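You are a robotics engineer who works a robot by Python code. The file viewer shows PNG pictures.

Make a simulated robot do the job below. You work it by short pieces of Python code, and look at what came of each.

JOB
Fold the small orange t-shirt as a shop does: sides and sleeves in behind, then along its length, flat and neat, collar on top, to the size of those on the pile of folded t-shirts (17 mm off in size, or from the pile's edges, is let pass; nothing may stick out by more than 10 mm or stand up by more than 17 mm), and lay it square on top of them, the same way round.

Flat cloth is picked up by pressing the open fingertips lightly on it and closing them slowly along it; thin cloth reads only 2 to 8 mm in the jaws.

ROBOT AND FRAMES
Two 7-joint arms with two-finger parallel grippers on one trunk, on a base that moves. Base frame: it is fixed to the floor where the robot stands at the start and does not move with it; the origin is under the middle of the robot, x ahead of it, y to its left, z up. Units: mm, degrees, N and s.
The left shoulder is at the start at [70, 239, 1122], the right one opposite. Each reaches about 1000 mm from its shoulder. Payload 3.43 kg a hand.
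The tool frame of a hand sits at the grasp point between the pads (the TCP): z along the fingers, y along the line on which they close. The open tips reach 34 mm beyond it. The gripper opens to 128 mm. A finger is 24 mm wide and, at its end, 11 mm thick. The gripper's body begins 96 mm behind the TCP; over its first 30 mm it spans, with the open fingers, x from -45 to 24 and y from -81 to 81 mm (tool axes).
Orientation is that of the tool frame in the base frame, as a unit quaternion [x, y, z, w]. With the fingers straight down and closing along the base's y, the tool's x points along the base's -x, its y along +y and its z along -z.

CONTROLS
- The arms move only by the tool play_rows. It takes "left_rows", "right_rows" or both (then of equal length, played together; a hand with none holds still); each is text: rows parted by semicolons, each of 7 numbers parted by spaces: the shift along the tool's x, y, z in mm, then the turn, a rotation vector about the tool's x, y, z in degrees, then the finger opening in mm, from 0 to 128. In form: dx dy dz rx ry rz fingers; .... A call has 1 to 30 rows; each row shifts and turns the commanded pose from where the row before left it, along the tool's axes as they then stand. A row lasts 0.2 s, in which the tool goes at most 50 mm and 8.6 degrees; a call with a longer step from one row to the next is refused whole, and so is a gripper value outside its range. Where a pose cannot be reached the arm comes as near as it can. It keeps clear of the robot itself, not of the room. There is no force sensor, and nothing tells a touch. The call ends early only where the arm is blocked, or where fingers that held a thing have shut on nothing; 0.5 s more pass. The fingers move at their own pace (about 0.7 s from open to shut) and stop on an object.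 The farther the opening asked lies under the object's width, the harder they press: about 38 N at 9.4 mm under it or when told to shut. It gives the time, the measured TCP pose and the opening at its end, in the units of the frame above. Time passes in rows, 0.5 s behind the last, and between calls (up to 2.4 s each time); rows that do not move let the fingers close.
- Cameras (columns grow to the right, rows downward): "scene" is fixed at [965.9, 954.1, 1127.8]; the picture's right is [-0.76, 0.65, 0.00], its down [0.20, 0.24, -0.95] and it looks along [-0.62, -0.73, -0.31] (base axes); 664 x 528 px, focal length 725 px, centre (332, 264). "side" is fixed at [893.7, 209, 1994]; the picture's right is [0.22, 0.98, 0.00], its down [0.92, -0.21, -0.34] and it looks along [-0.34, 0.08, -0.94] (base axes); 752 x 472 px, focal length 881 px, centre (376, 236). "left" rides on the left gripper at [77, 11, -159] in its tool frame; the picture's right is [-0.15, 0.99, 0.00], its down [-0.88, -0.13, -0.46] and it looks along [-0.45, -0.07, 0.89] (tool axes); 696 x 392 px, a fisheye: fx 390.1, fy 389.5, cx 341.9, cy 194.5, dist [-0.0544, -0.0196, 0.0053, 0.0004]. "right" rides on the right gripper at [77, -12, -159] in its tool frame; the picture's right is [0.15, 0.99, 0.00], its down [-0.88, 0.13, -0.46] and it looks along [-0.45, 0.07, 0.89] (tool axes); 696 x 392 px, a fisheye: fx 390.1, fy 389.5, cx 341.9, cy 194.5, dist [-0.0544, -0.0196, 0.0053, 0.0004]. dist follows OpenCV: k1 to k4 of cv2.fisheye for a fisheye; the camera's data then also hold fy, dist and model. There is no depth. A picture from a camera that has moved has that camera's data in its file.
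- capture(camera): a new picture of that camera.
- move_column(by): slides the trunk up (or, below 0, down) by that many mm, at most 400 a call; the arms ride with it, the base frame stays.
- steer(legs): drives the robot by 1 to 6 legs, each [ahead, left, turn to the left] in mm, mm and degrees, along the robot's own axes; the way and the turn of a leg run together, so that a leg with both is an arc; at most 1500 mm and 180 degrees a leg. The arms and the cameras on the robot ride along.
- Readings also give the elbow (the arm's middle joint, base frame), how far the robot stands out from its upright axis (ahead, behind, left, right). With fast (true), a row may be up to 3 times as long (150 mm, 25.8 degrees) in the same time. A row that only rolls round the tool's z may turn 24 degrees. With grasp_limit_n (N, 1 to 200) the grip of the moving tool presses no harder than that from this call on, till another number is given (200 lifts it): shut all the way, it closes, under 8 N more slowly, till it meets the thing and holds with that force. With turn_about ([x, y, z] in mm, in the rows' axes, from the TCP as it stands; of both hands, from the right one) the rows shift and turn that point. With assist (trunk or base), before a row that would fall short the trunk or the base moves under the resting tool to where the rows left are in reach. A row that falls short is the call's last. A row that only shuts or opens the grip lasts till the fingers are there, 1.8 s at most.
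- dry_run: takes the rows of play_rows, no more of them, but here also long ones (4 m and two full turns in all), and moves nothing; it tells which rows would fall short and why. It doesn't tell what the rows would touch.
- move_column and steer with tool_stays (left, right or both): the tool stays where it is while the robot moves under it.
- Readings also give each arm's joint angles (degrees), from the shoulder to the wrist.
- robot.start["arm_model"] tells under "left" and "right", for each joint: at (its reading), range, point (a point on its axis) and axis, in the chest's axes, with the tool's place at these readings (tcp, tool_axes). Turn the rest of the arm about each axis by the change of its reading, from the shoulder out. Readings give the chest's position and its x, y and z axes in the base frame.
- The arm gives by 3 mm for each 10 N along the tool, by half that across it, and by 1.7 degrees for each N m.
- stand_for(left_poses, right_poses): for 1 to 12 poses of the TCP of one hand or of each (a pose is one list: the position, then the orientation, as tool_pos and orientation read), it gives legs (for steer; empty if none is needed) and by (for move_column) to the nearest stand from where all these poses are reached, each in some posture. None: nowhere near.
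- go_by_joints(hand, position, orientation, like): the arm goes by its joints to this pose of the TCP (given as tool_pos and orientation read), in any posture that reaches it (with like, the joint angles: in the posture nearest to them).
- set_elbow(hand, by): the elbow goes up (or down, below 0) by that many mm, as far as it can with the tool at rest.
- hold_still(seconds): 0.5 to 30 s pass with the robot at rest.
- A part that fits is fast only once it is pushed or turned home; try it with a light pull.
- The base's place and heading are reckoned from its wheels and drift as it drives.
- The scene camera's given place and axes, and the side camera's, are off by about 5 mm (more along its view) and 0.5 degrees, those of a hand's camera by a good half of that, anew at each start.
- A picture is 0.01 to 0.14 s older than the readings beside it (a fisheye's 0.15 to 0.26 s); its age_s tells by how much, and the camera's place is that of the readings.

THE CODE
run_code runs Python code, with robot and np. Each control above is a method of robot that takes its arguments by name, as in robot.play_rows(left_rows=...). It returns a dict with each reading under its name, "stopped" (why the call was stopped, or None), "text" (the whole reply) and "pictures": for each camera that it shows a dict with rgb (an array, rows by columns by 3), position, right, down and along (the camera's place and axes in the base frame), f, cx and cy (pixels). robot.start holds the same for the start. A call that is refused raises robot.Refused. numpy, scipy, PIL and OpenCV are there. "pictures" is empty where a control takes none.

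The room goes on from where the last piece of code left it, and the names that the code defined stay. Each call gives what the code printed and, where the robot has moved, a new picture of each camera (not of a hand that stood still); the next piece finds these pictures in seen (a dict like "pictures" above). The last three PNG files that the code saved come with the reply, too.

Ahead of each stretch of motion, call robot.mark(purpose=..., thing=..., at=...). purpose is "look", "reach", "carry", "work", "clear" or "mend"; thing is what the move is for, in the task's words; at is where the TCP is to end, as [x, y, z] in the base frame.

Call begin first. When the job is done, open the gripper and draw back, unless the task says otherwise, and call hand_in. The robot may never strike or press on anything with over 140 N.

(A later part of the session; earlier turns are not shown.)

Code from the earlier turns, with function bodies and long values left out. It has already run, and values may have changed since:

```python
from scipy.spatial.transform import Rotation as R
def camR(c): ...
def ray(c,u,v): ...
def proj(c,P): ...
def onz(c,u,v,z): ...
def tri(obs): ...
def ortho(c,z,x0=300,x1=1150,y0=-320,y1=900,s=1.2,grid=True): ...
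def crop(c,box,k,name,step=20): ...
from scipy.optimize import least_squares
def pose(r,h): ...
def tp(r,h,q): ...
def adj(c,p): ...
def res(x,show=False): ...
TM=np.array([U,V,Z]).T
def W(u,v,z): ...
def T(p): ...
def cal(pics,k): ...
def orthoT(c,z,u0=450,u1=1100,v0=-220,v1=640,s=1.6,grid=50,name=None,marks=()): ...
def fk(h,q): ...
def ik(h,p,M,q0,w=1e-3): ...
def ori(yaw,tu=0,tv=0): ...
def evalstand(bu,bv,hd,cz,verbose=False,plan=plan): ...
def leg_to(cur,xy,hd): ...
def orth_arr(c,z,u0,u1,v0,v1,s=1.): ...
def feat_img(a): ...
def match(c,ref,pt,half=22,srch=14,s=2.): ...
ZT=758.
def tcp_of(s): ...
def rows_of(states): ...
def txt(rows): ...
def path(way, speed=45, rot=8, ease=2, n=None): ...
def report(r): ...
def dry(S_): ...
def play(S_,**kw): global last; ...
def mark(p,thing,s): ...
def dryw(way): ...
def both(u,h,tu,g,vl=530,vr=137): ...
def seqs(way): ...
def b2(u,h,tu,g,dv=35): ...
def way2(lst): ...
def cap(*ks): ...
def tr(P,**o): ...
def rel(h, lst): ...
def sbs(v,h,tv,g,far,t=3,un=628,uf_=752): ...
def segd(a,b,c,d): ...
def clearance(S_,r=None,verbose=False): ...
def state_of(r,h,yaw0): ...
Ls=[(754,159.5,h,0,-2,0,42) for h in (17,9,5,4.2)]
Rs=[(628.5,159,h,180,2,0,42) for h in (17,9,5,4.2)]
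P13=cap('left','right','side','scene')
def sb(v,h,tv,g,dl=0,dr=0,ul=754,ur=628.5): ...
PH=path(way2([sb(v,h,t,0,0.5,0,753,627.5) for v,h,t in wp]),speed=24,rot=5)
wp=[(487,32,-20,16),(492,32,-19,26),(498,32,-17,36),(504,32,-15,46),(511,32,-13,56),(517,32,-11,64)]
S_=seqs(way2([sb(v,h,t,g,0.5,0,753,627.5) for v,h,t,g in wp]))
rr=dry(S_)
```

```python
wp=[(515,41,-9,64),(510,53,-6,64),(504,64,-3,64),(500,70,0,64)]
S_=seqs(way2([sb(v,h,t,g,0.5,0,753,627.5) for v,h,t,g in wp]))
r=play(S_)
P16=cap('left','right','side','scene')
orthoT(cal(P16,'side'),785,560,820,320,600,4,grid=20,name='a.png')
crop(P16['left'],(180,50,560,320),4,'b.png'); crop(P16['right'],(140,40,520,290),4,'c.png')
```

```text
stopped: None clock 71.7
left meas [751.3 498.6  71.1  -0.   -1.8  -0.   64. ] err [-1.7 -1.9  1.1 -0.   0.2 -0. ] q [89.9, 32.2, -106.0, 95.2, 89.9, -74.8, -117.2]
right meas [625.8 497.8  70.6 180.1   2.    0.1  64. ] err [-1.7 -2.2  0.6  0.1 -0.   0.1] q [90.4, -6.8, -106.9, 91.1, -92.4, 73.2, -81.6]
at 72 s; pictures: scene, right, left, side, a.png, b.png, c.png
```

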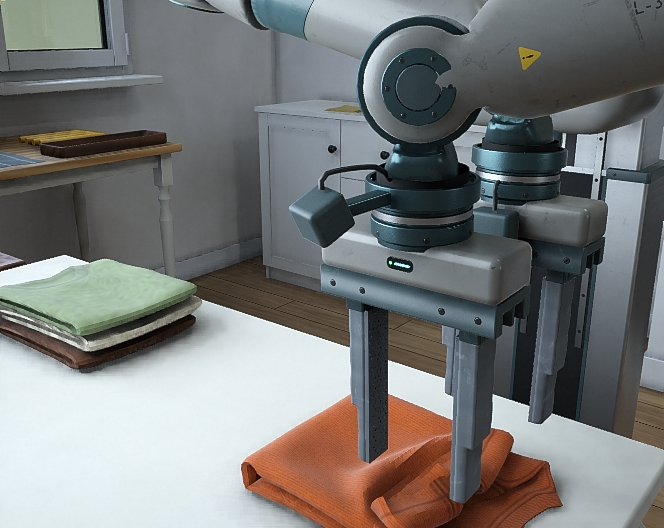

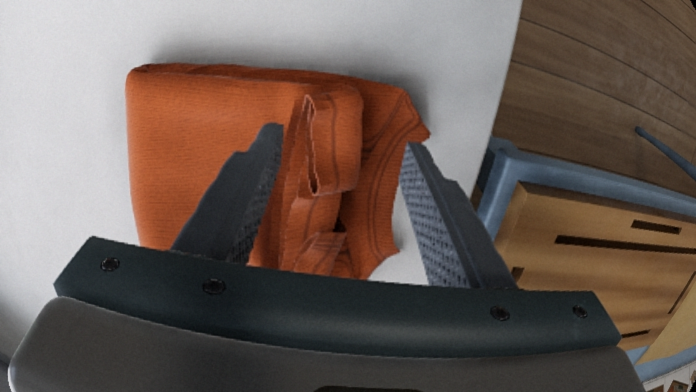

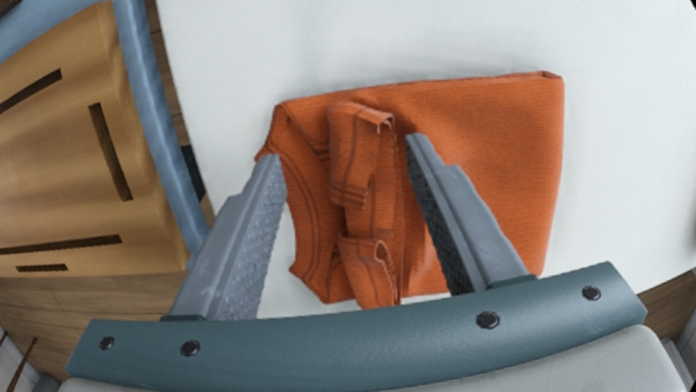

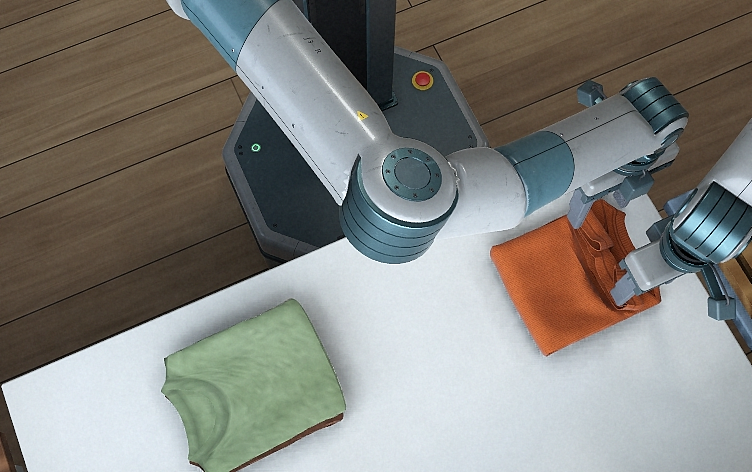

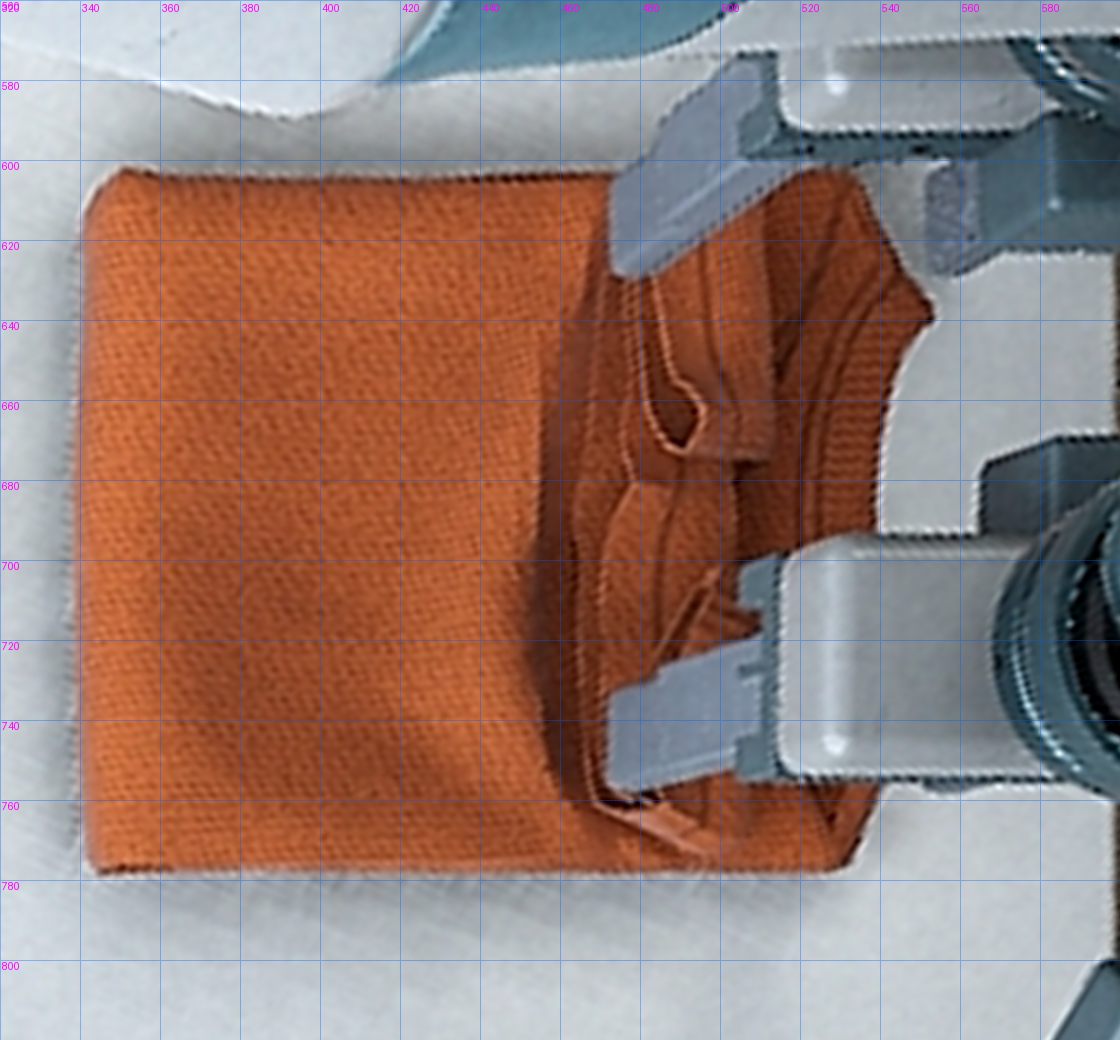

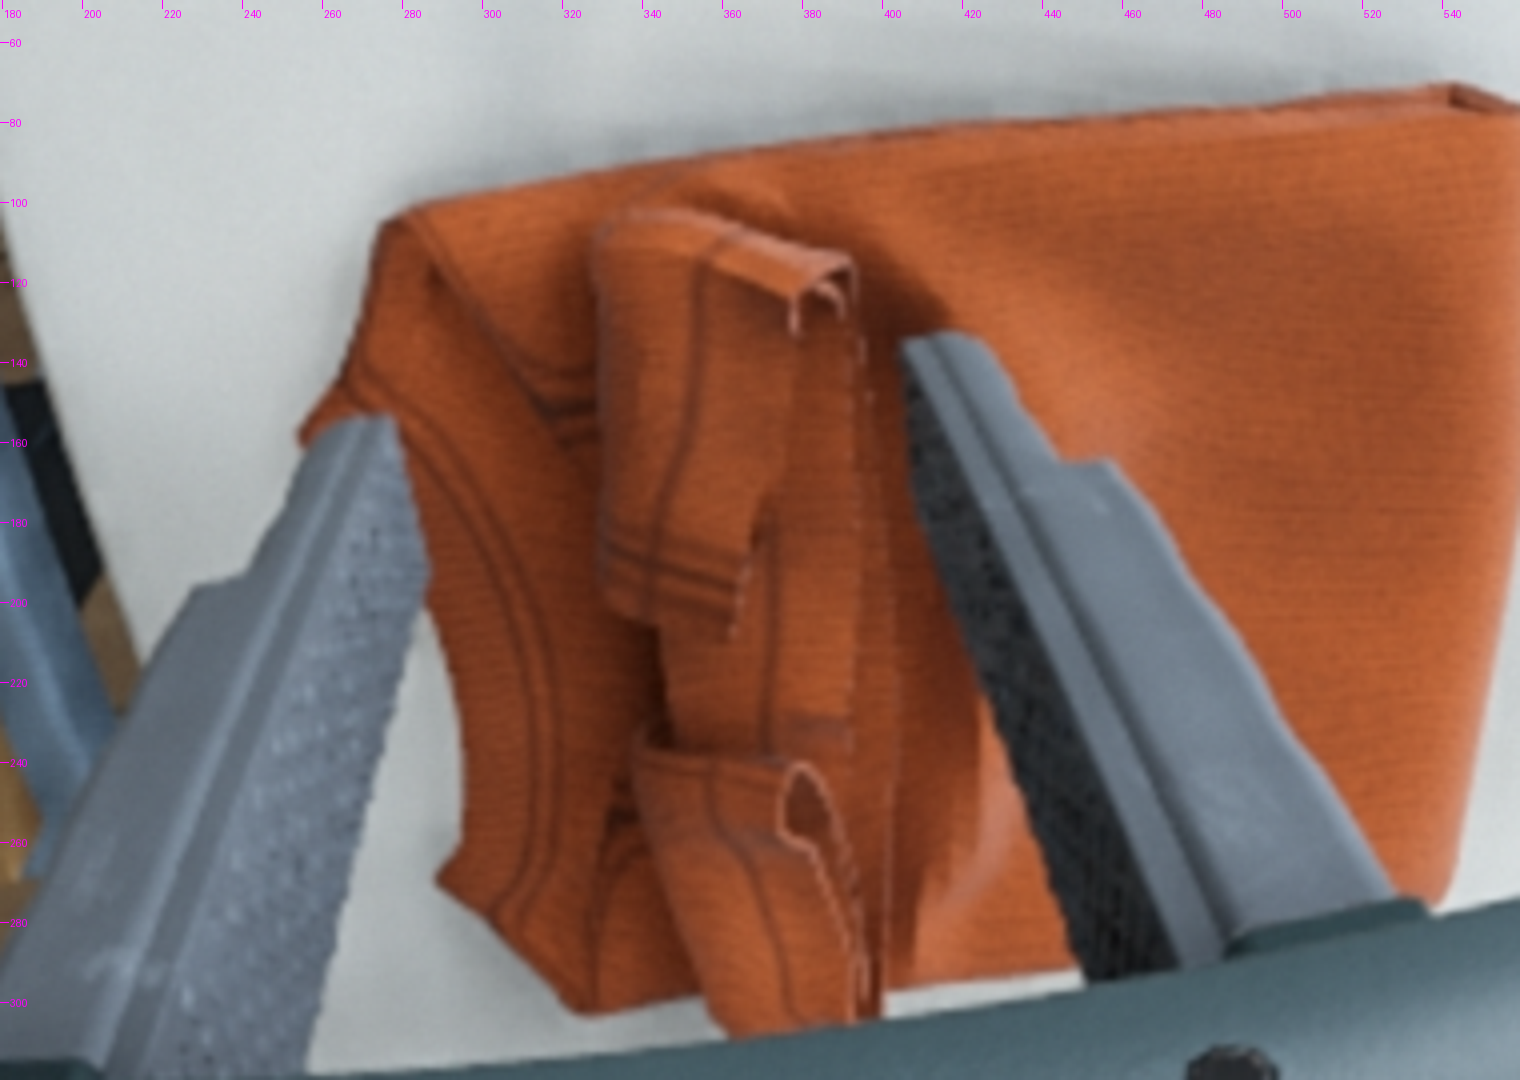

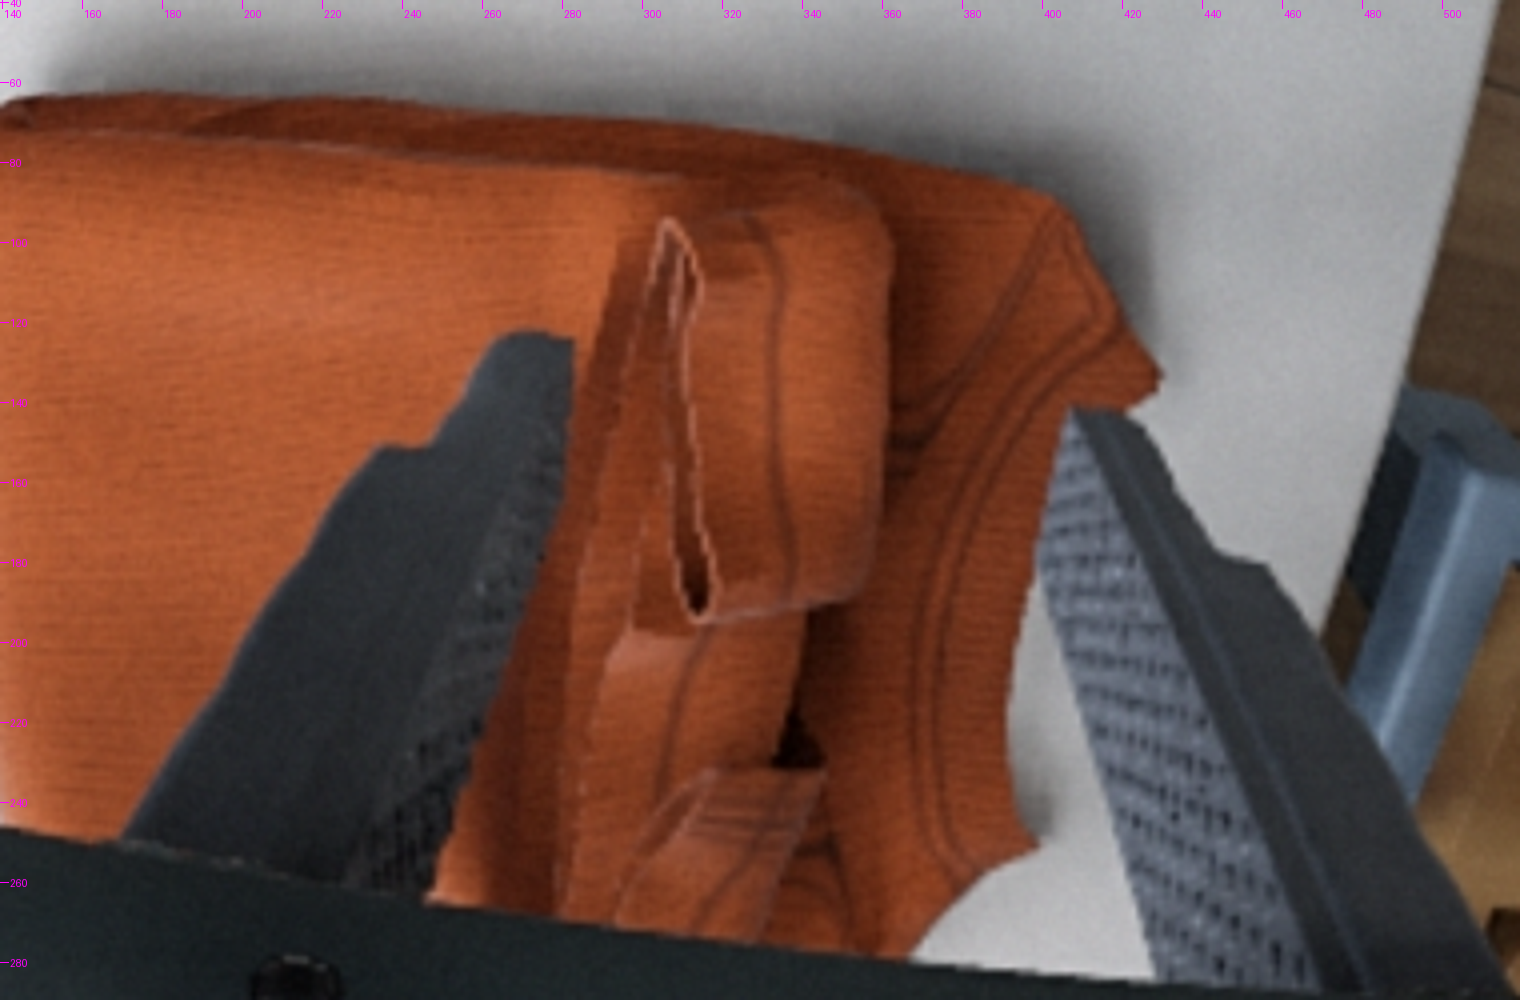

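```python
crop(P16['scene'],(330,400,580,528),6,'a.png',10); crop(P16['side'],(550,190,670,330),8,'b.png',10)
print('near flap seam end',tr(P16,right=(314,195),left=(379,240)))
print('near flap seam apex',tr(P16,right=(352,188),left=(340,233)))
print('far flap seam end',tr(P16,right=(316,232),left=(362,208)))
print('far flap seam apex',tr(P16,right=(346,232),left=(332,201)))
print('collar near',tr(P16,right=(430,133),left=(288,269)))
print('collar far',tr(P16,right=(399,251),left=(254,158)))
print('near shoulder',tr(P16,right=(403,89),left=(326,303)))
print('fold far top',tr(P16,left=(542,72),scene=(243,463)))
```

```text
near flap seam end (array([674.4, 485.6,  35.1]), [0.4, 0.4])
near flap seam apex (array([673.9, 512.5,  19.3]), [0.4, 0.4])
far flap seam end (array([703.1, 492.3,  36.7]), [1.5, 1.5])
far flap seam apex (array([706.3, 513. ,  27.6]), [0.3, 0.3])
collar near (array([630.6, 564. ,   0.3]), [0.7, 0.7])
collar far (array([736.6, 564.3,   3.5]), [1.3, 1.3])
near shoulder (array([598.6, 535.6,  13.9]), [1.4, 1.4])
fold far top (array([785.2, 364. ,  38.2]), [4.3, 4.3])
at 72 s; pictures: a.png, b.png
```

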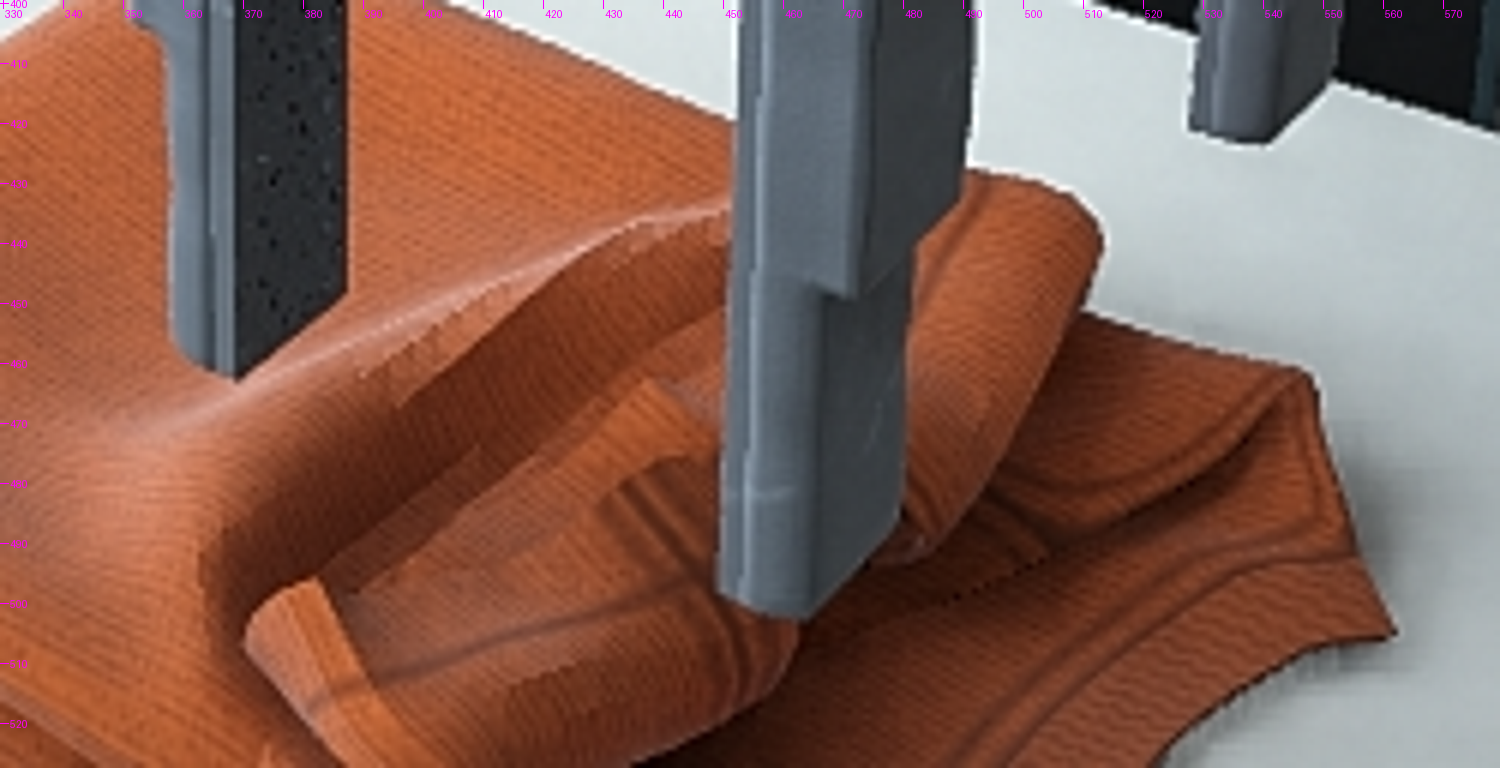

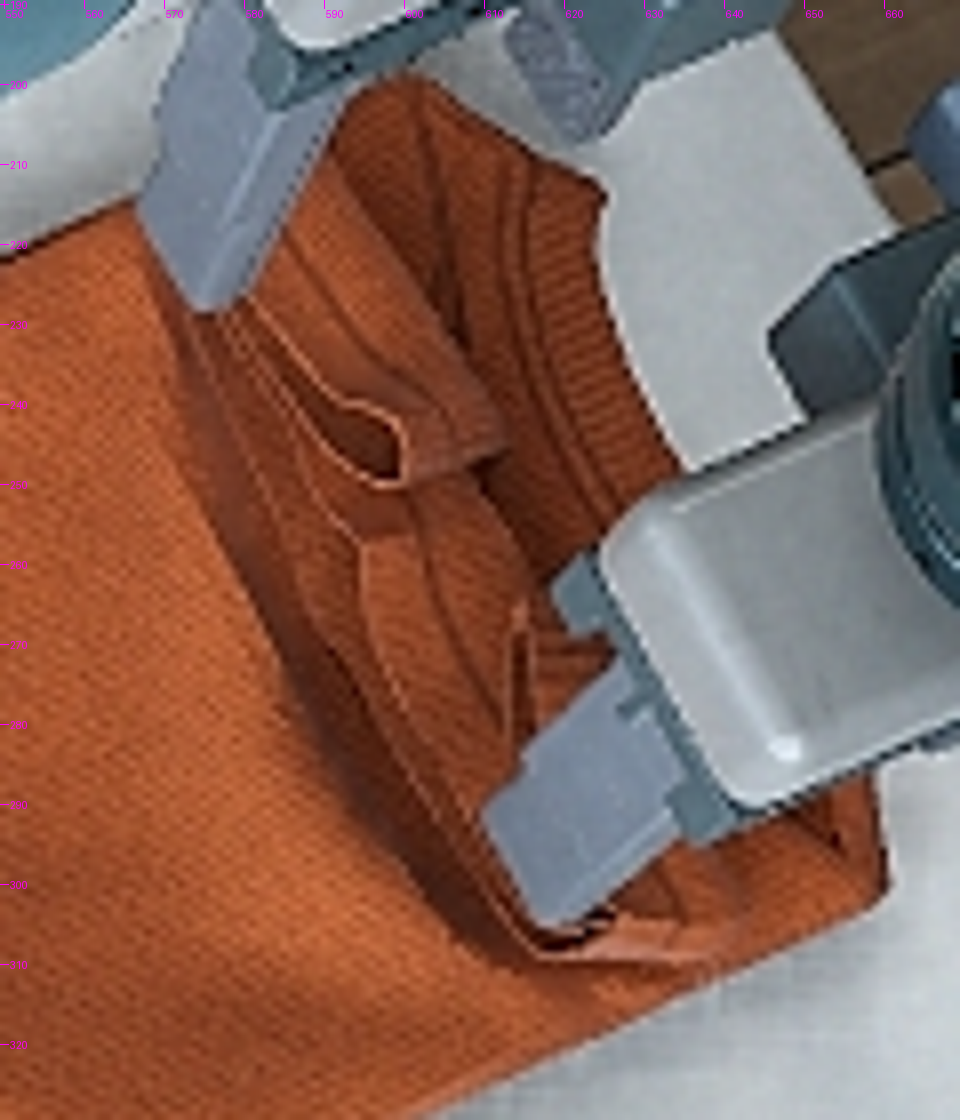

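```python
sw=[(458,56,64),(456,40,64),(456,28,64),(458,23,64),(466,24,64),(474,28,64),(483,34,64),(493,40,60),(504,44,55),(515,43,50),(525,37,45),(534,28,40),(540,19,36),(542,12,36),(542,9.6,36),(542,9.5,36)]
Ls=[];Rs=[]
for i,(pv,h,g) in enumerate(sw):
    k=max(0,1-max(0,i-4)/5)
    Ls.append((752,pv+1+g/2,h,0,-2,0,g)); Rs.append((629,pv+1+5*k+g/2,h,180,2,0,g))
S_=seqs({'left':Ls,'right':Rs}); rr=dry(S_)
if 'every row' in rr['text']:
    mark('mend','orange t-shirt: sweep the turned-back hem flat',Ls[-1]); r=play(S_)
    P17=cap('left','right','side','scene')
    orthoT(cal(P17,'side'),780,560,820,320,600,4,grid=20,name='a.png')
    crop(P17['left'],(220,50,600,320),4,'b.png'); crop(P17['right'],(80,40,460,290),4,'c.png')
```

```text
every row is in reach
stopped: None clock 75.1
left meas [750.4 559.1  11.   -0.   -2.   -0.3  35.6] err [-1.6 -1.9  1.5 -0.   0.  -0.3] q [85.9, 37.2, -109.2, 93.1, 87.0, -69.4, -123.3]
right meas [627.  559.   11.  180.    2.2  -0.   36.4] err [-2.  -2.   1.5 -0.   0.2 -0. ] q [83.9, -15.8, -109.4, 76.8, -94.4, 71.6, -85.4]
at 75 s; pictures: scene, right, left, side, a.png, b.png, c.png
```

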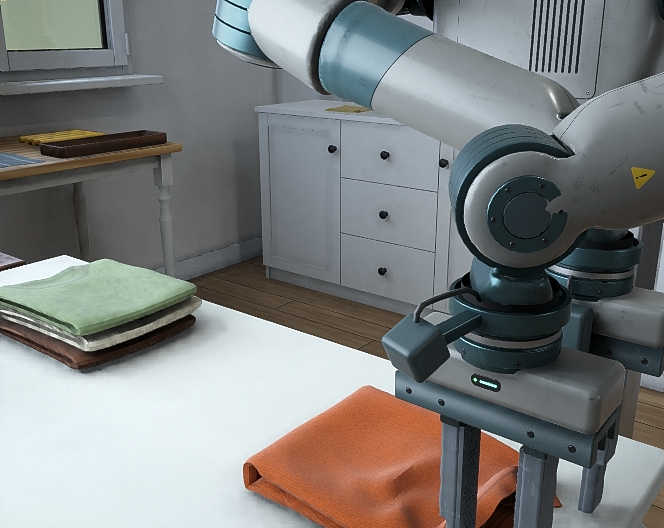

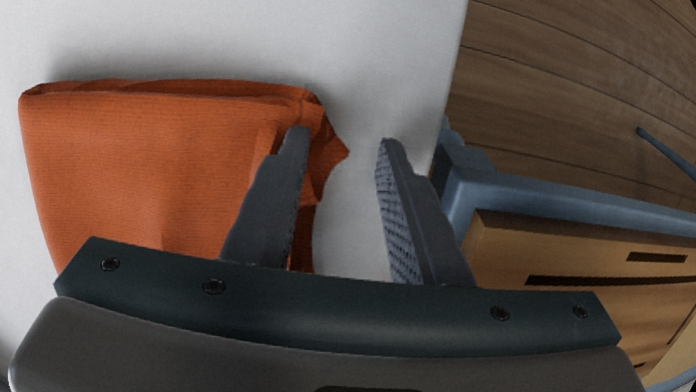

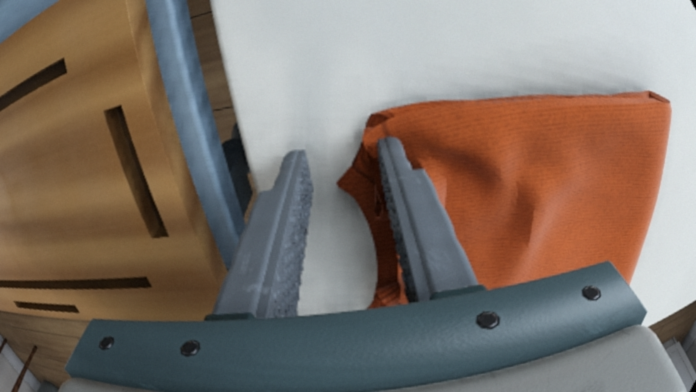

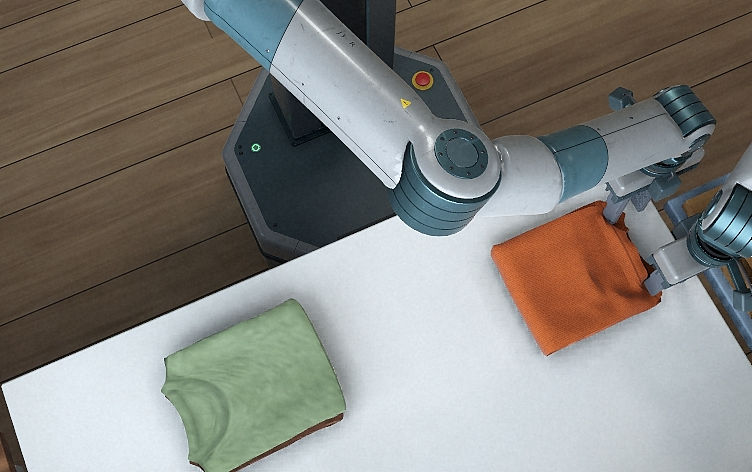

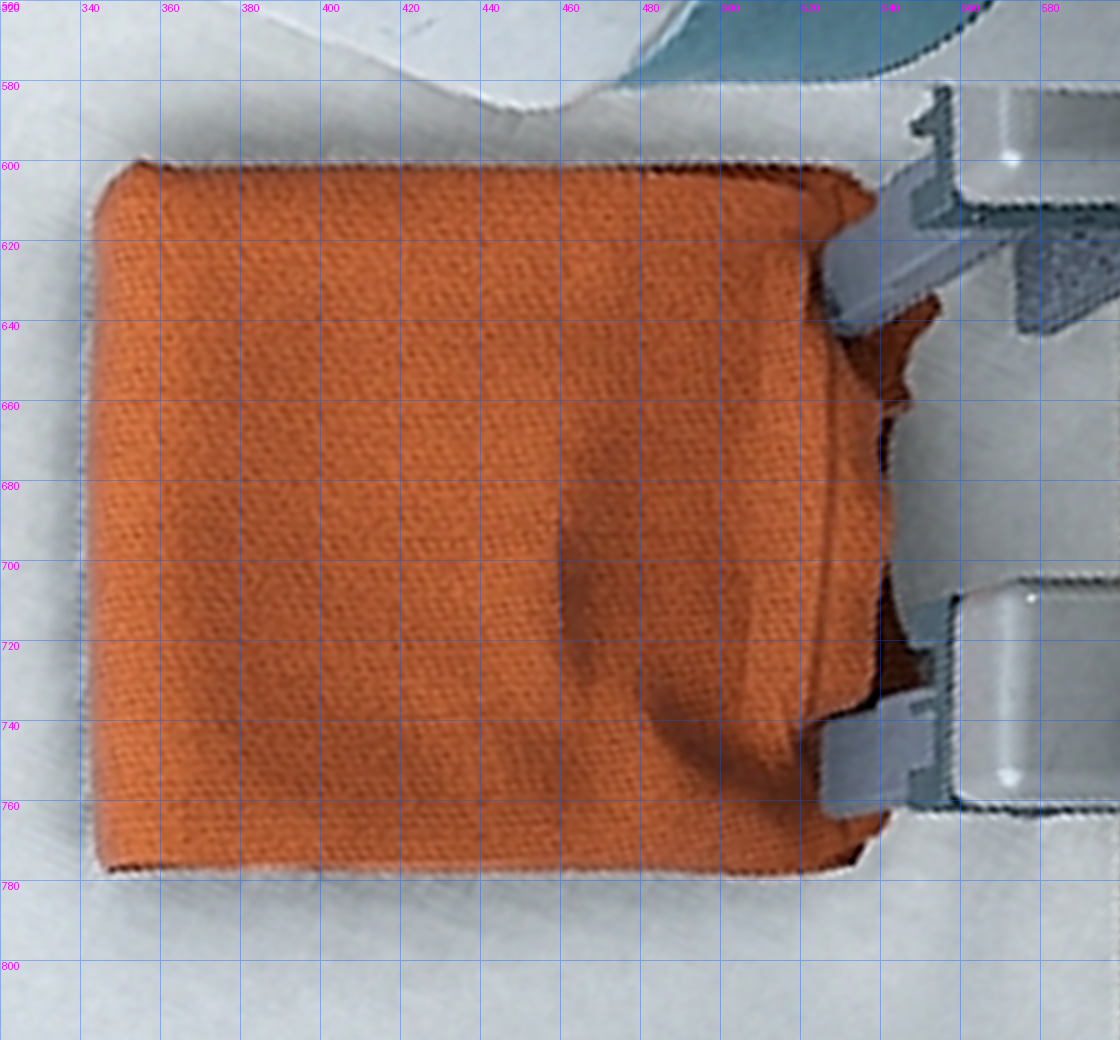

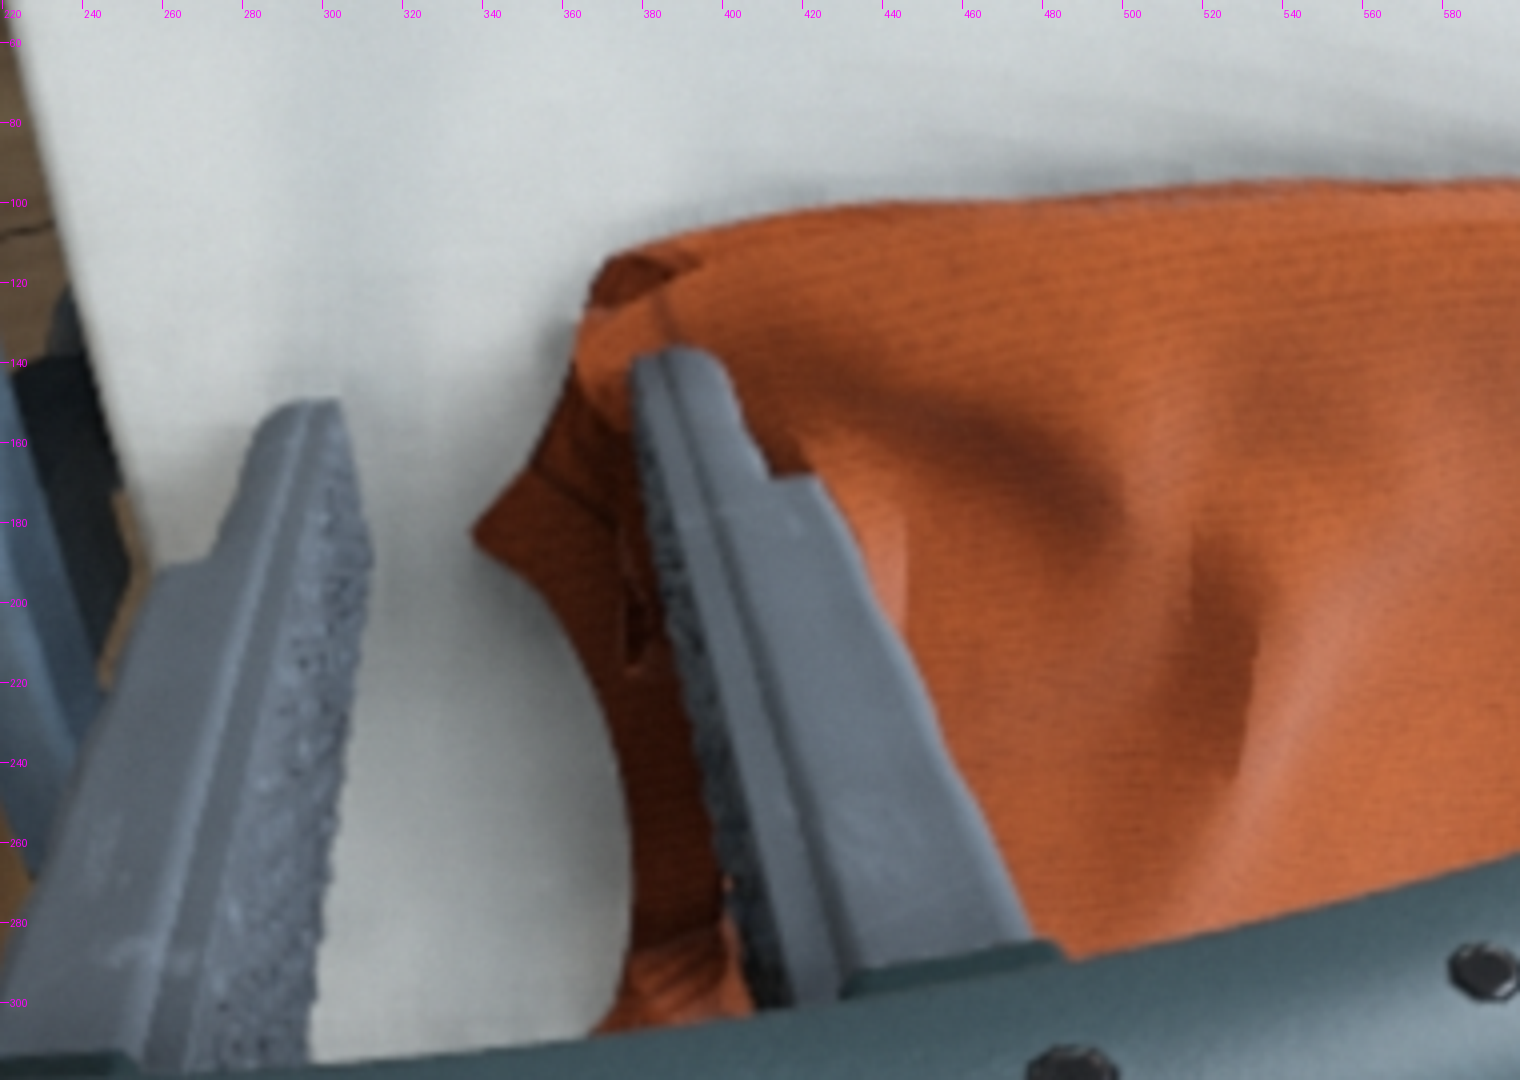

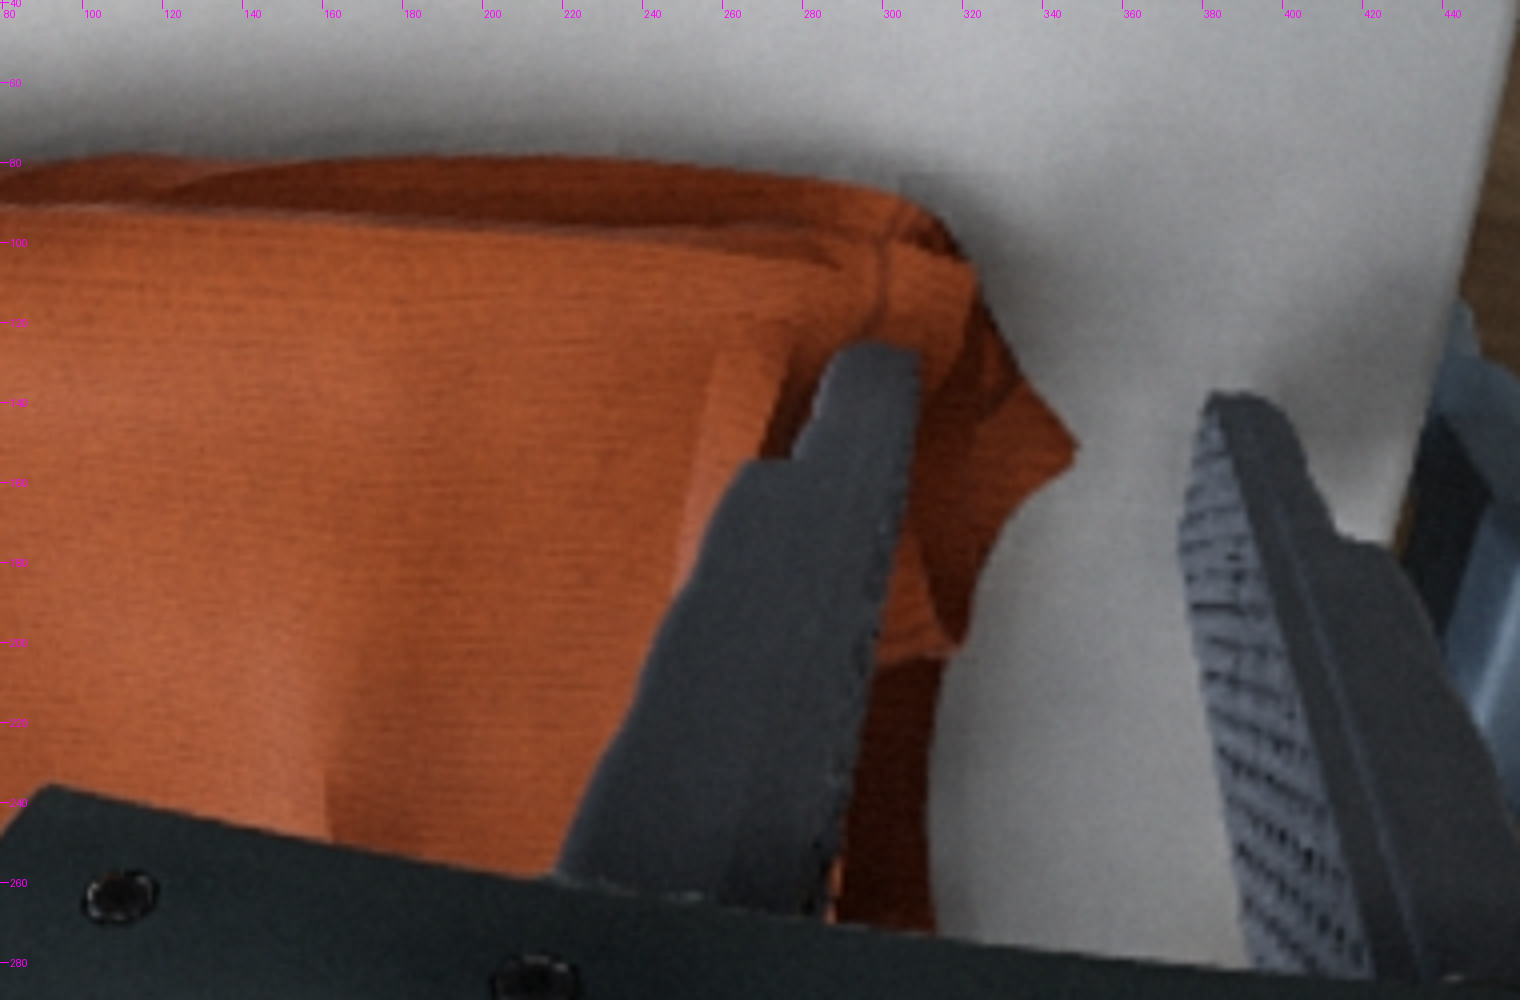

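```python
PI=path({'left':[(752,559,35,0,-2,0,42),(752,535,70,0,-2,0,50)],'right':[(629,559,35,180,2,0,42),(629,535,70,180,2,0,50)]},speed=20,ease=1)
mark('clear','orange t-shirt',PI['left'][-1]); r=play(PI)
P18=cap('left','right','side','scene')
crop(P18['scene'],(220,360,600,528),4,'a.png',10)
crop(P18['left'],(240,50,620,320),4,'b.png'); crop(P18['right'],(60,40,440,290),4,'c.png')
```

```text
stopped: None clock 77.4
left meas [750.8 533.4  70.5  -0.1  -2.   -0.1  48.8] err [-1.2 -1.6  0.5 -0.1  0.  -0.1] q [90.7, 35.8, -107.4, 95.9, 90.4, -73.9, -120.3]
right meas [627.7 532.7  70.6 180.    1.7   0.2  48.4] err [-1.3 -2.3  0.6 -0.  -0.3  0.2] q [89.6, -11.2, -106.3, 84.9, -91.1, 73.7, -83.6]
at 77 s; pictures: scene, right, left, side, a.png, b.png, c.png
```

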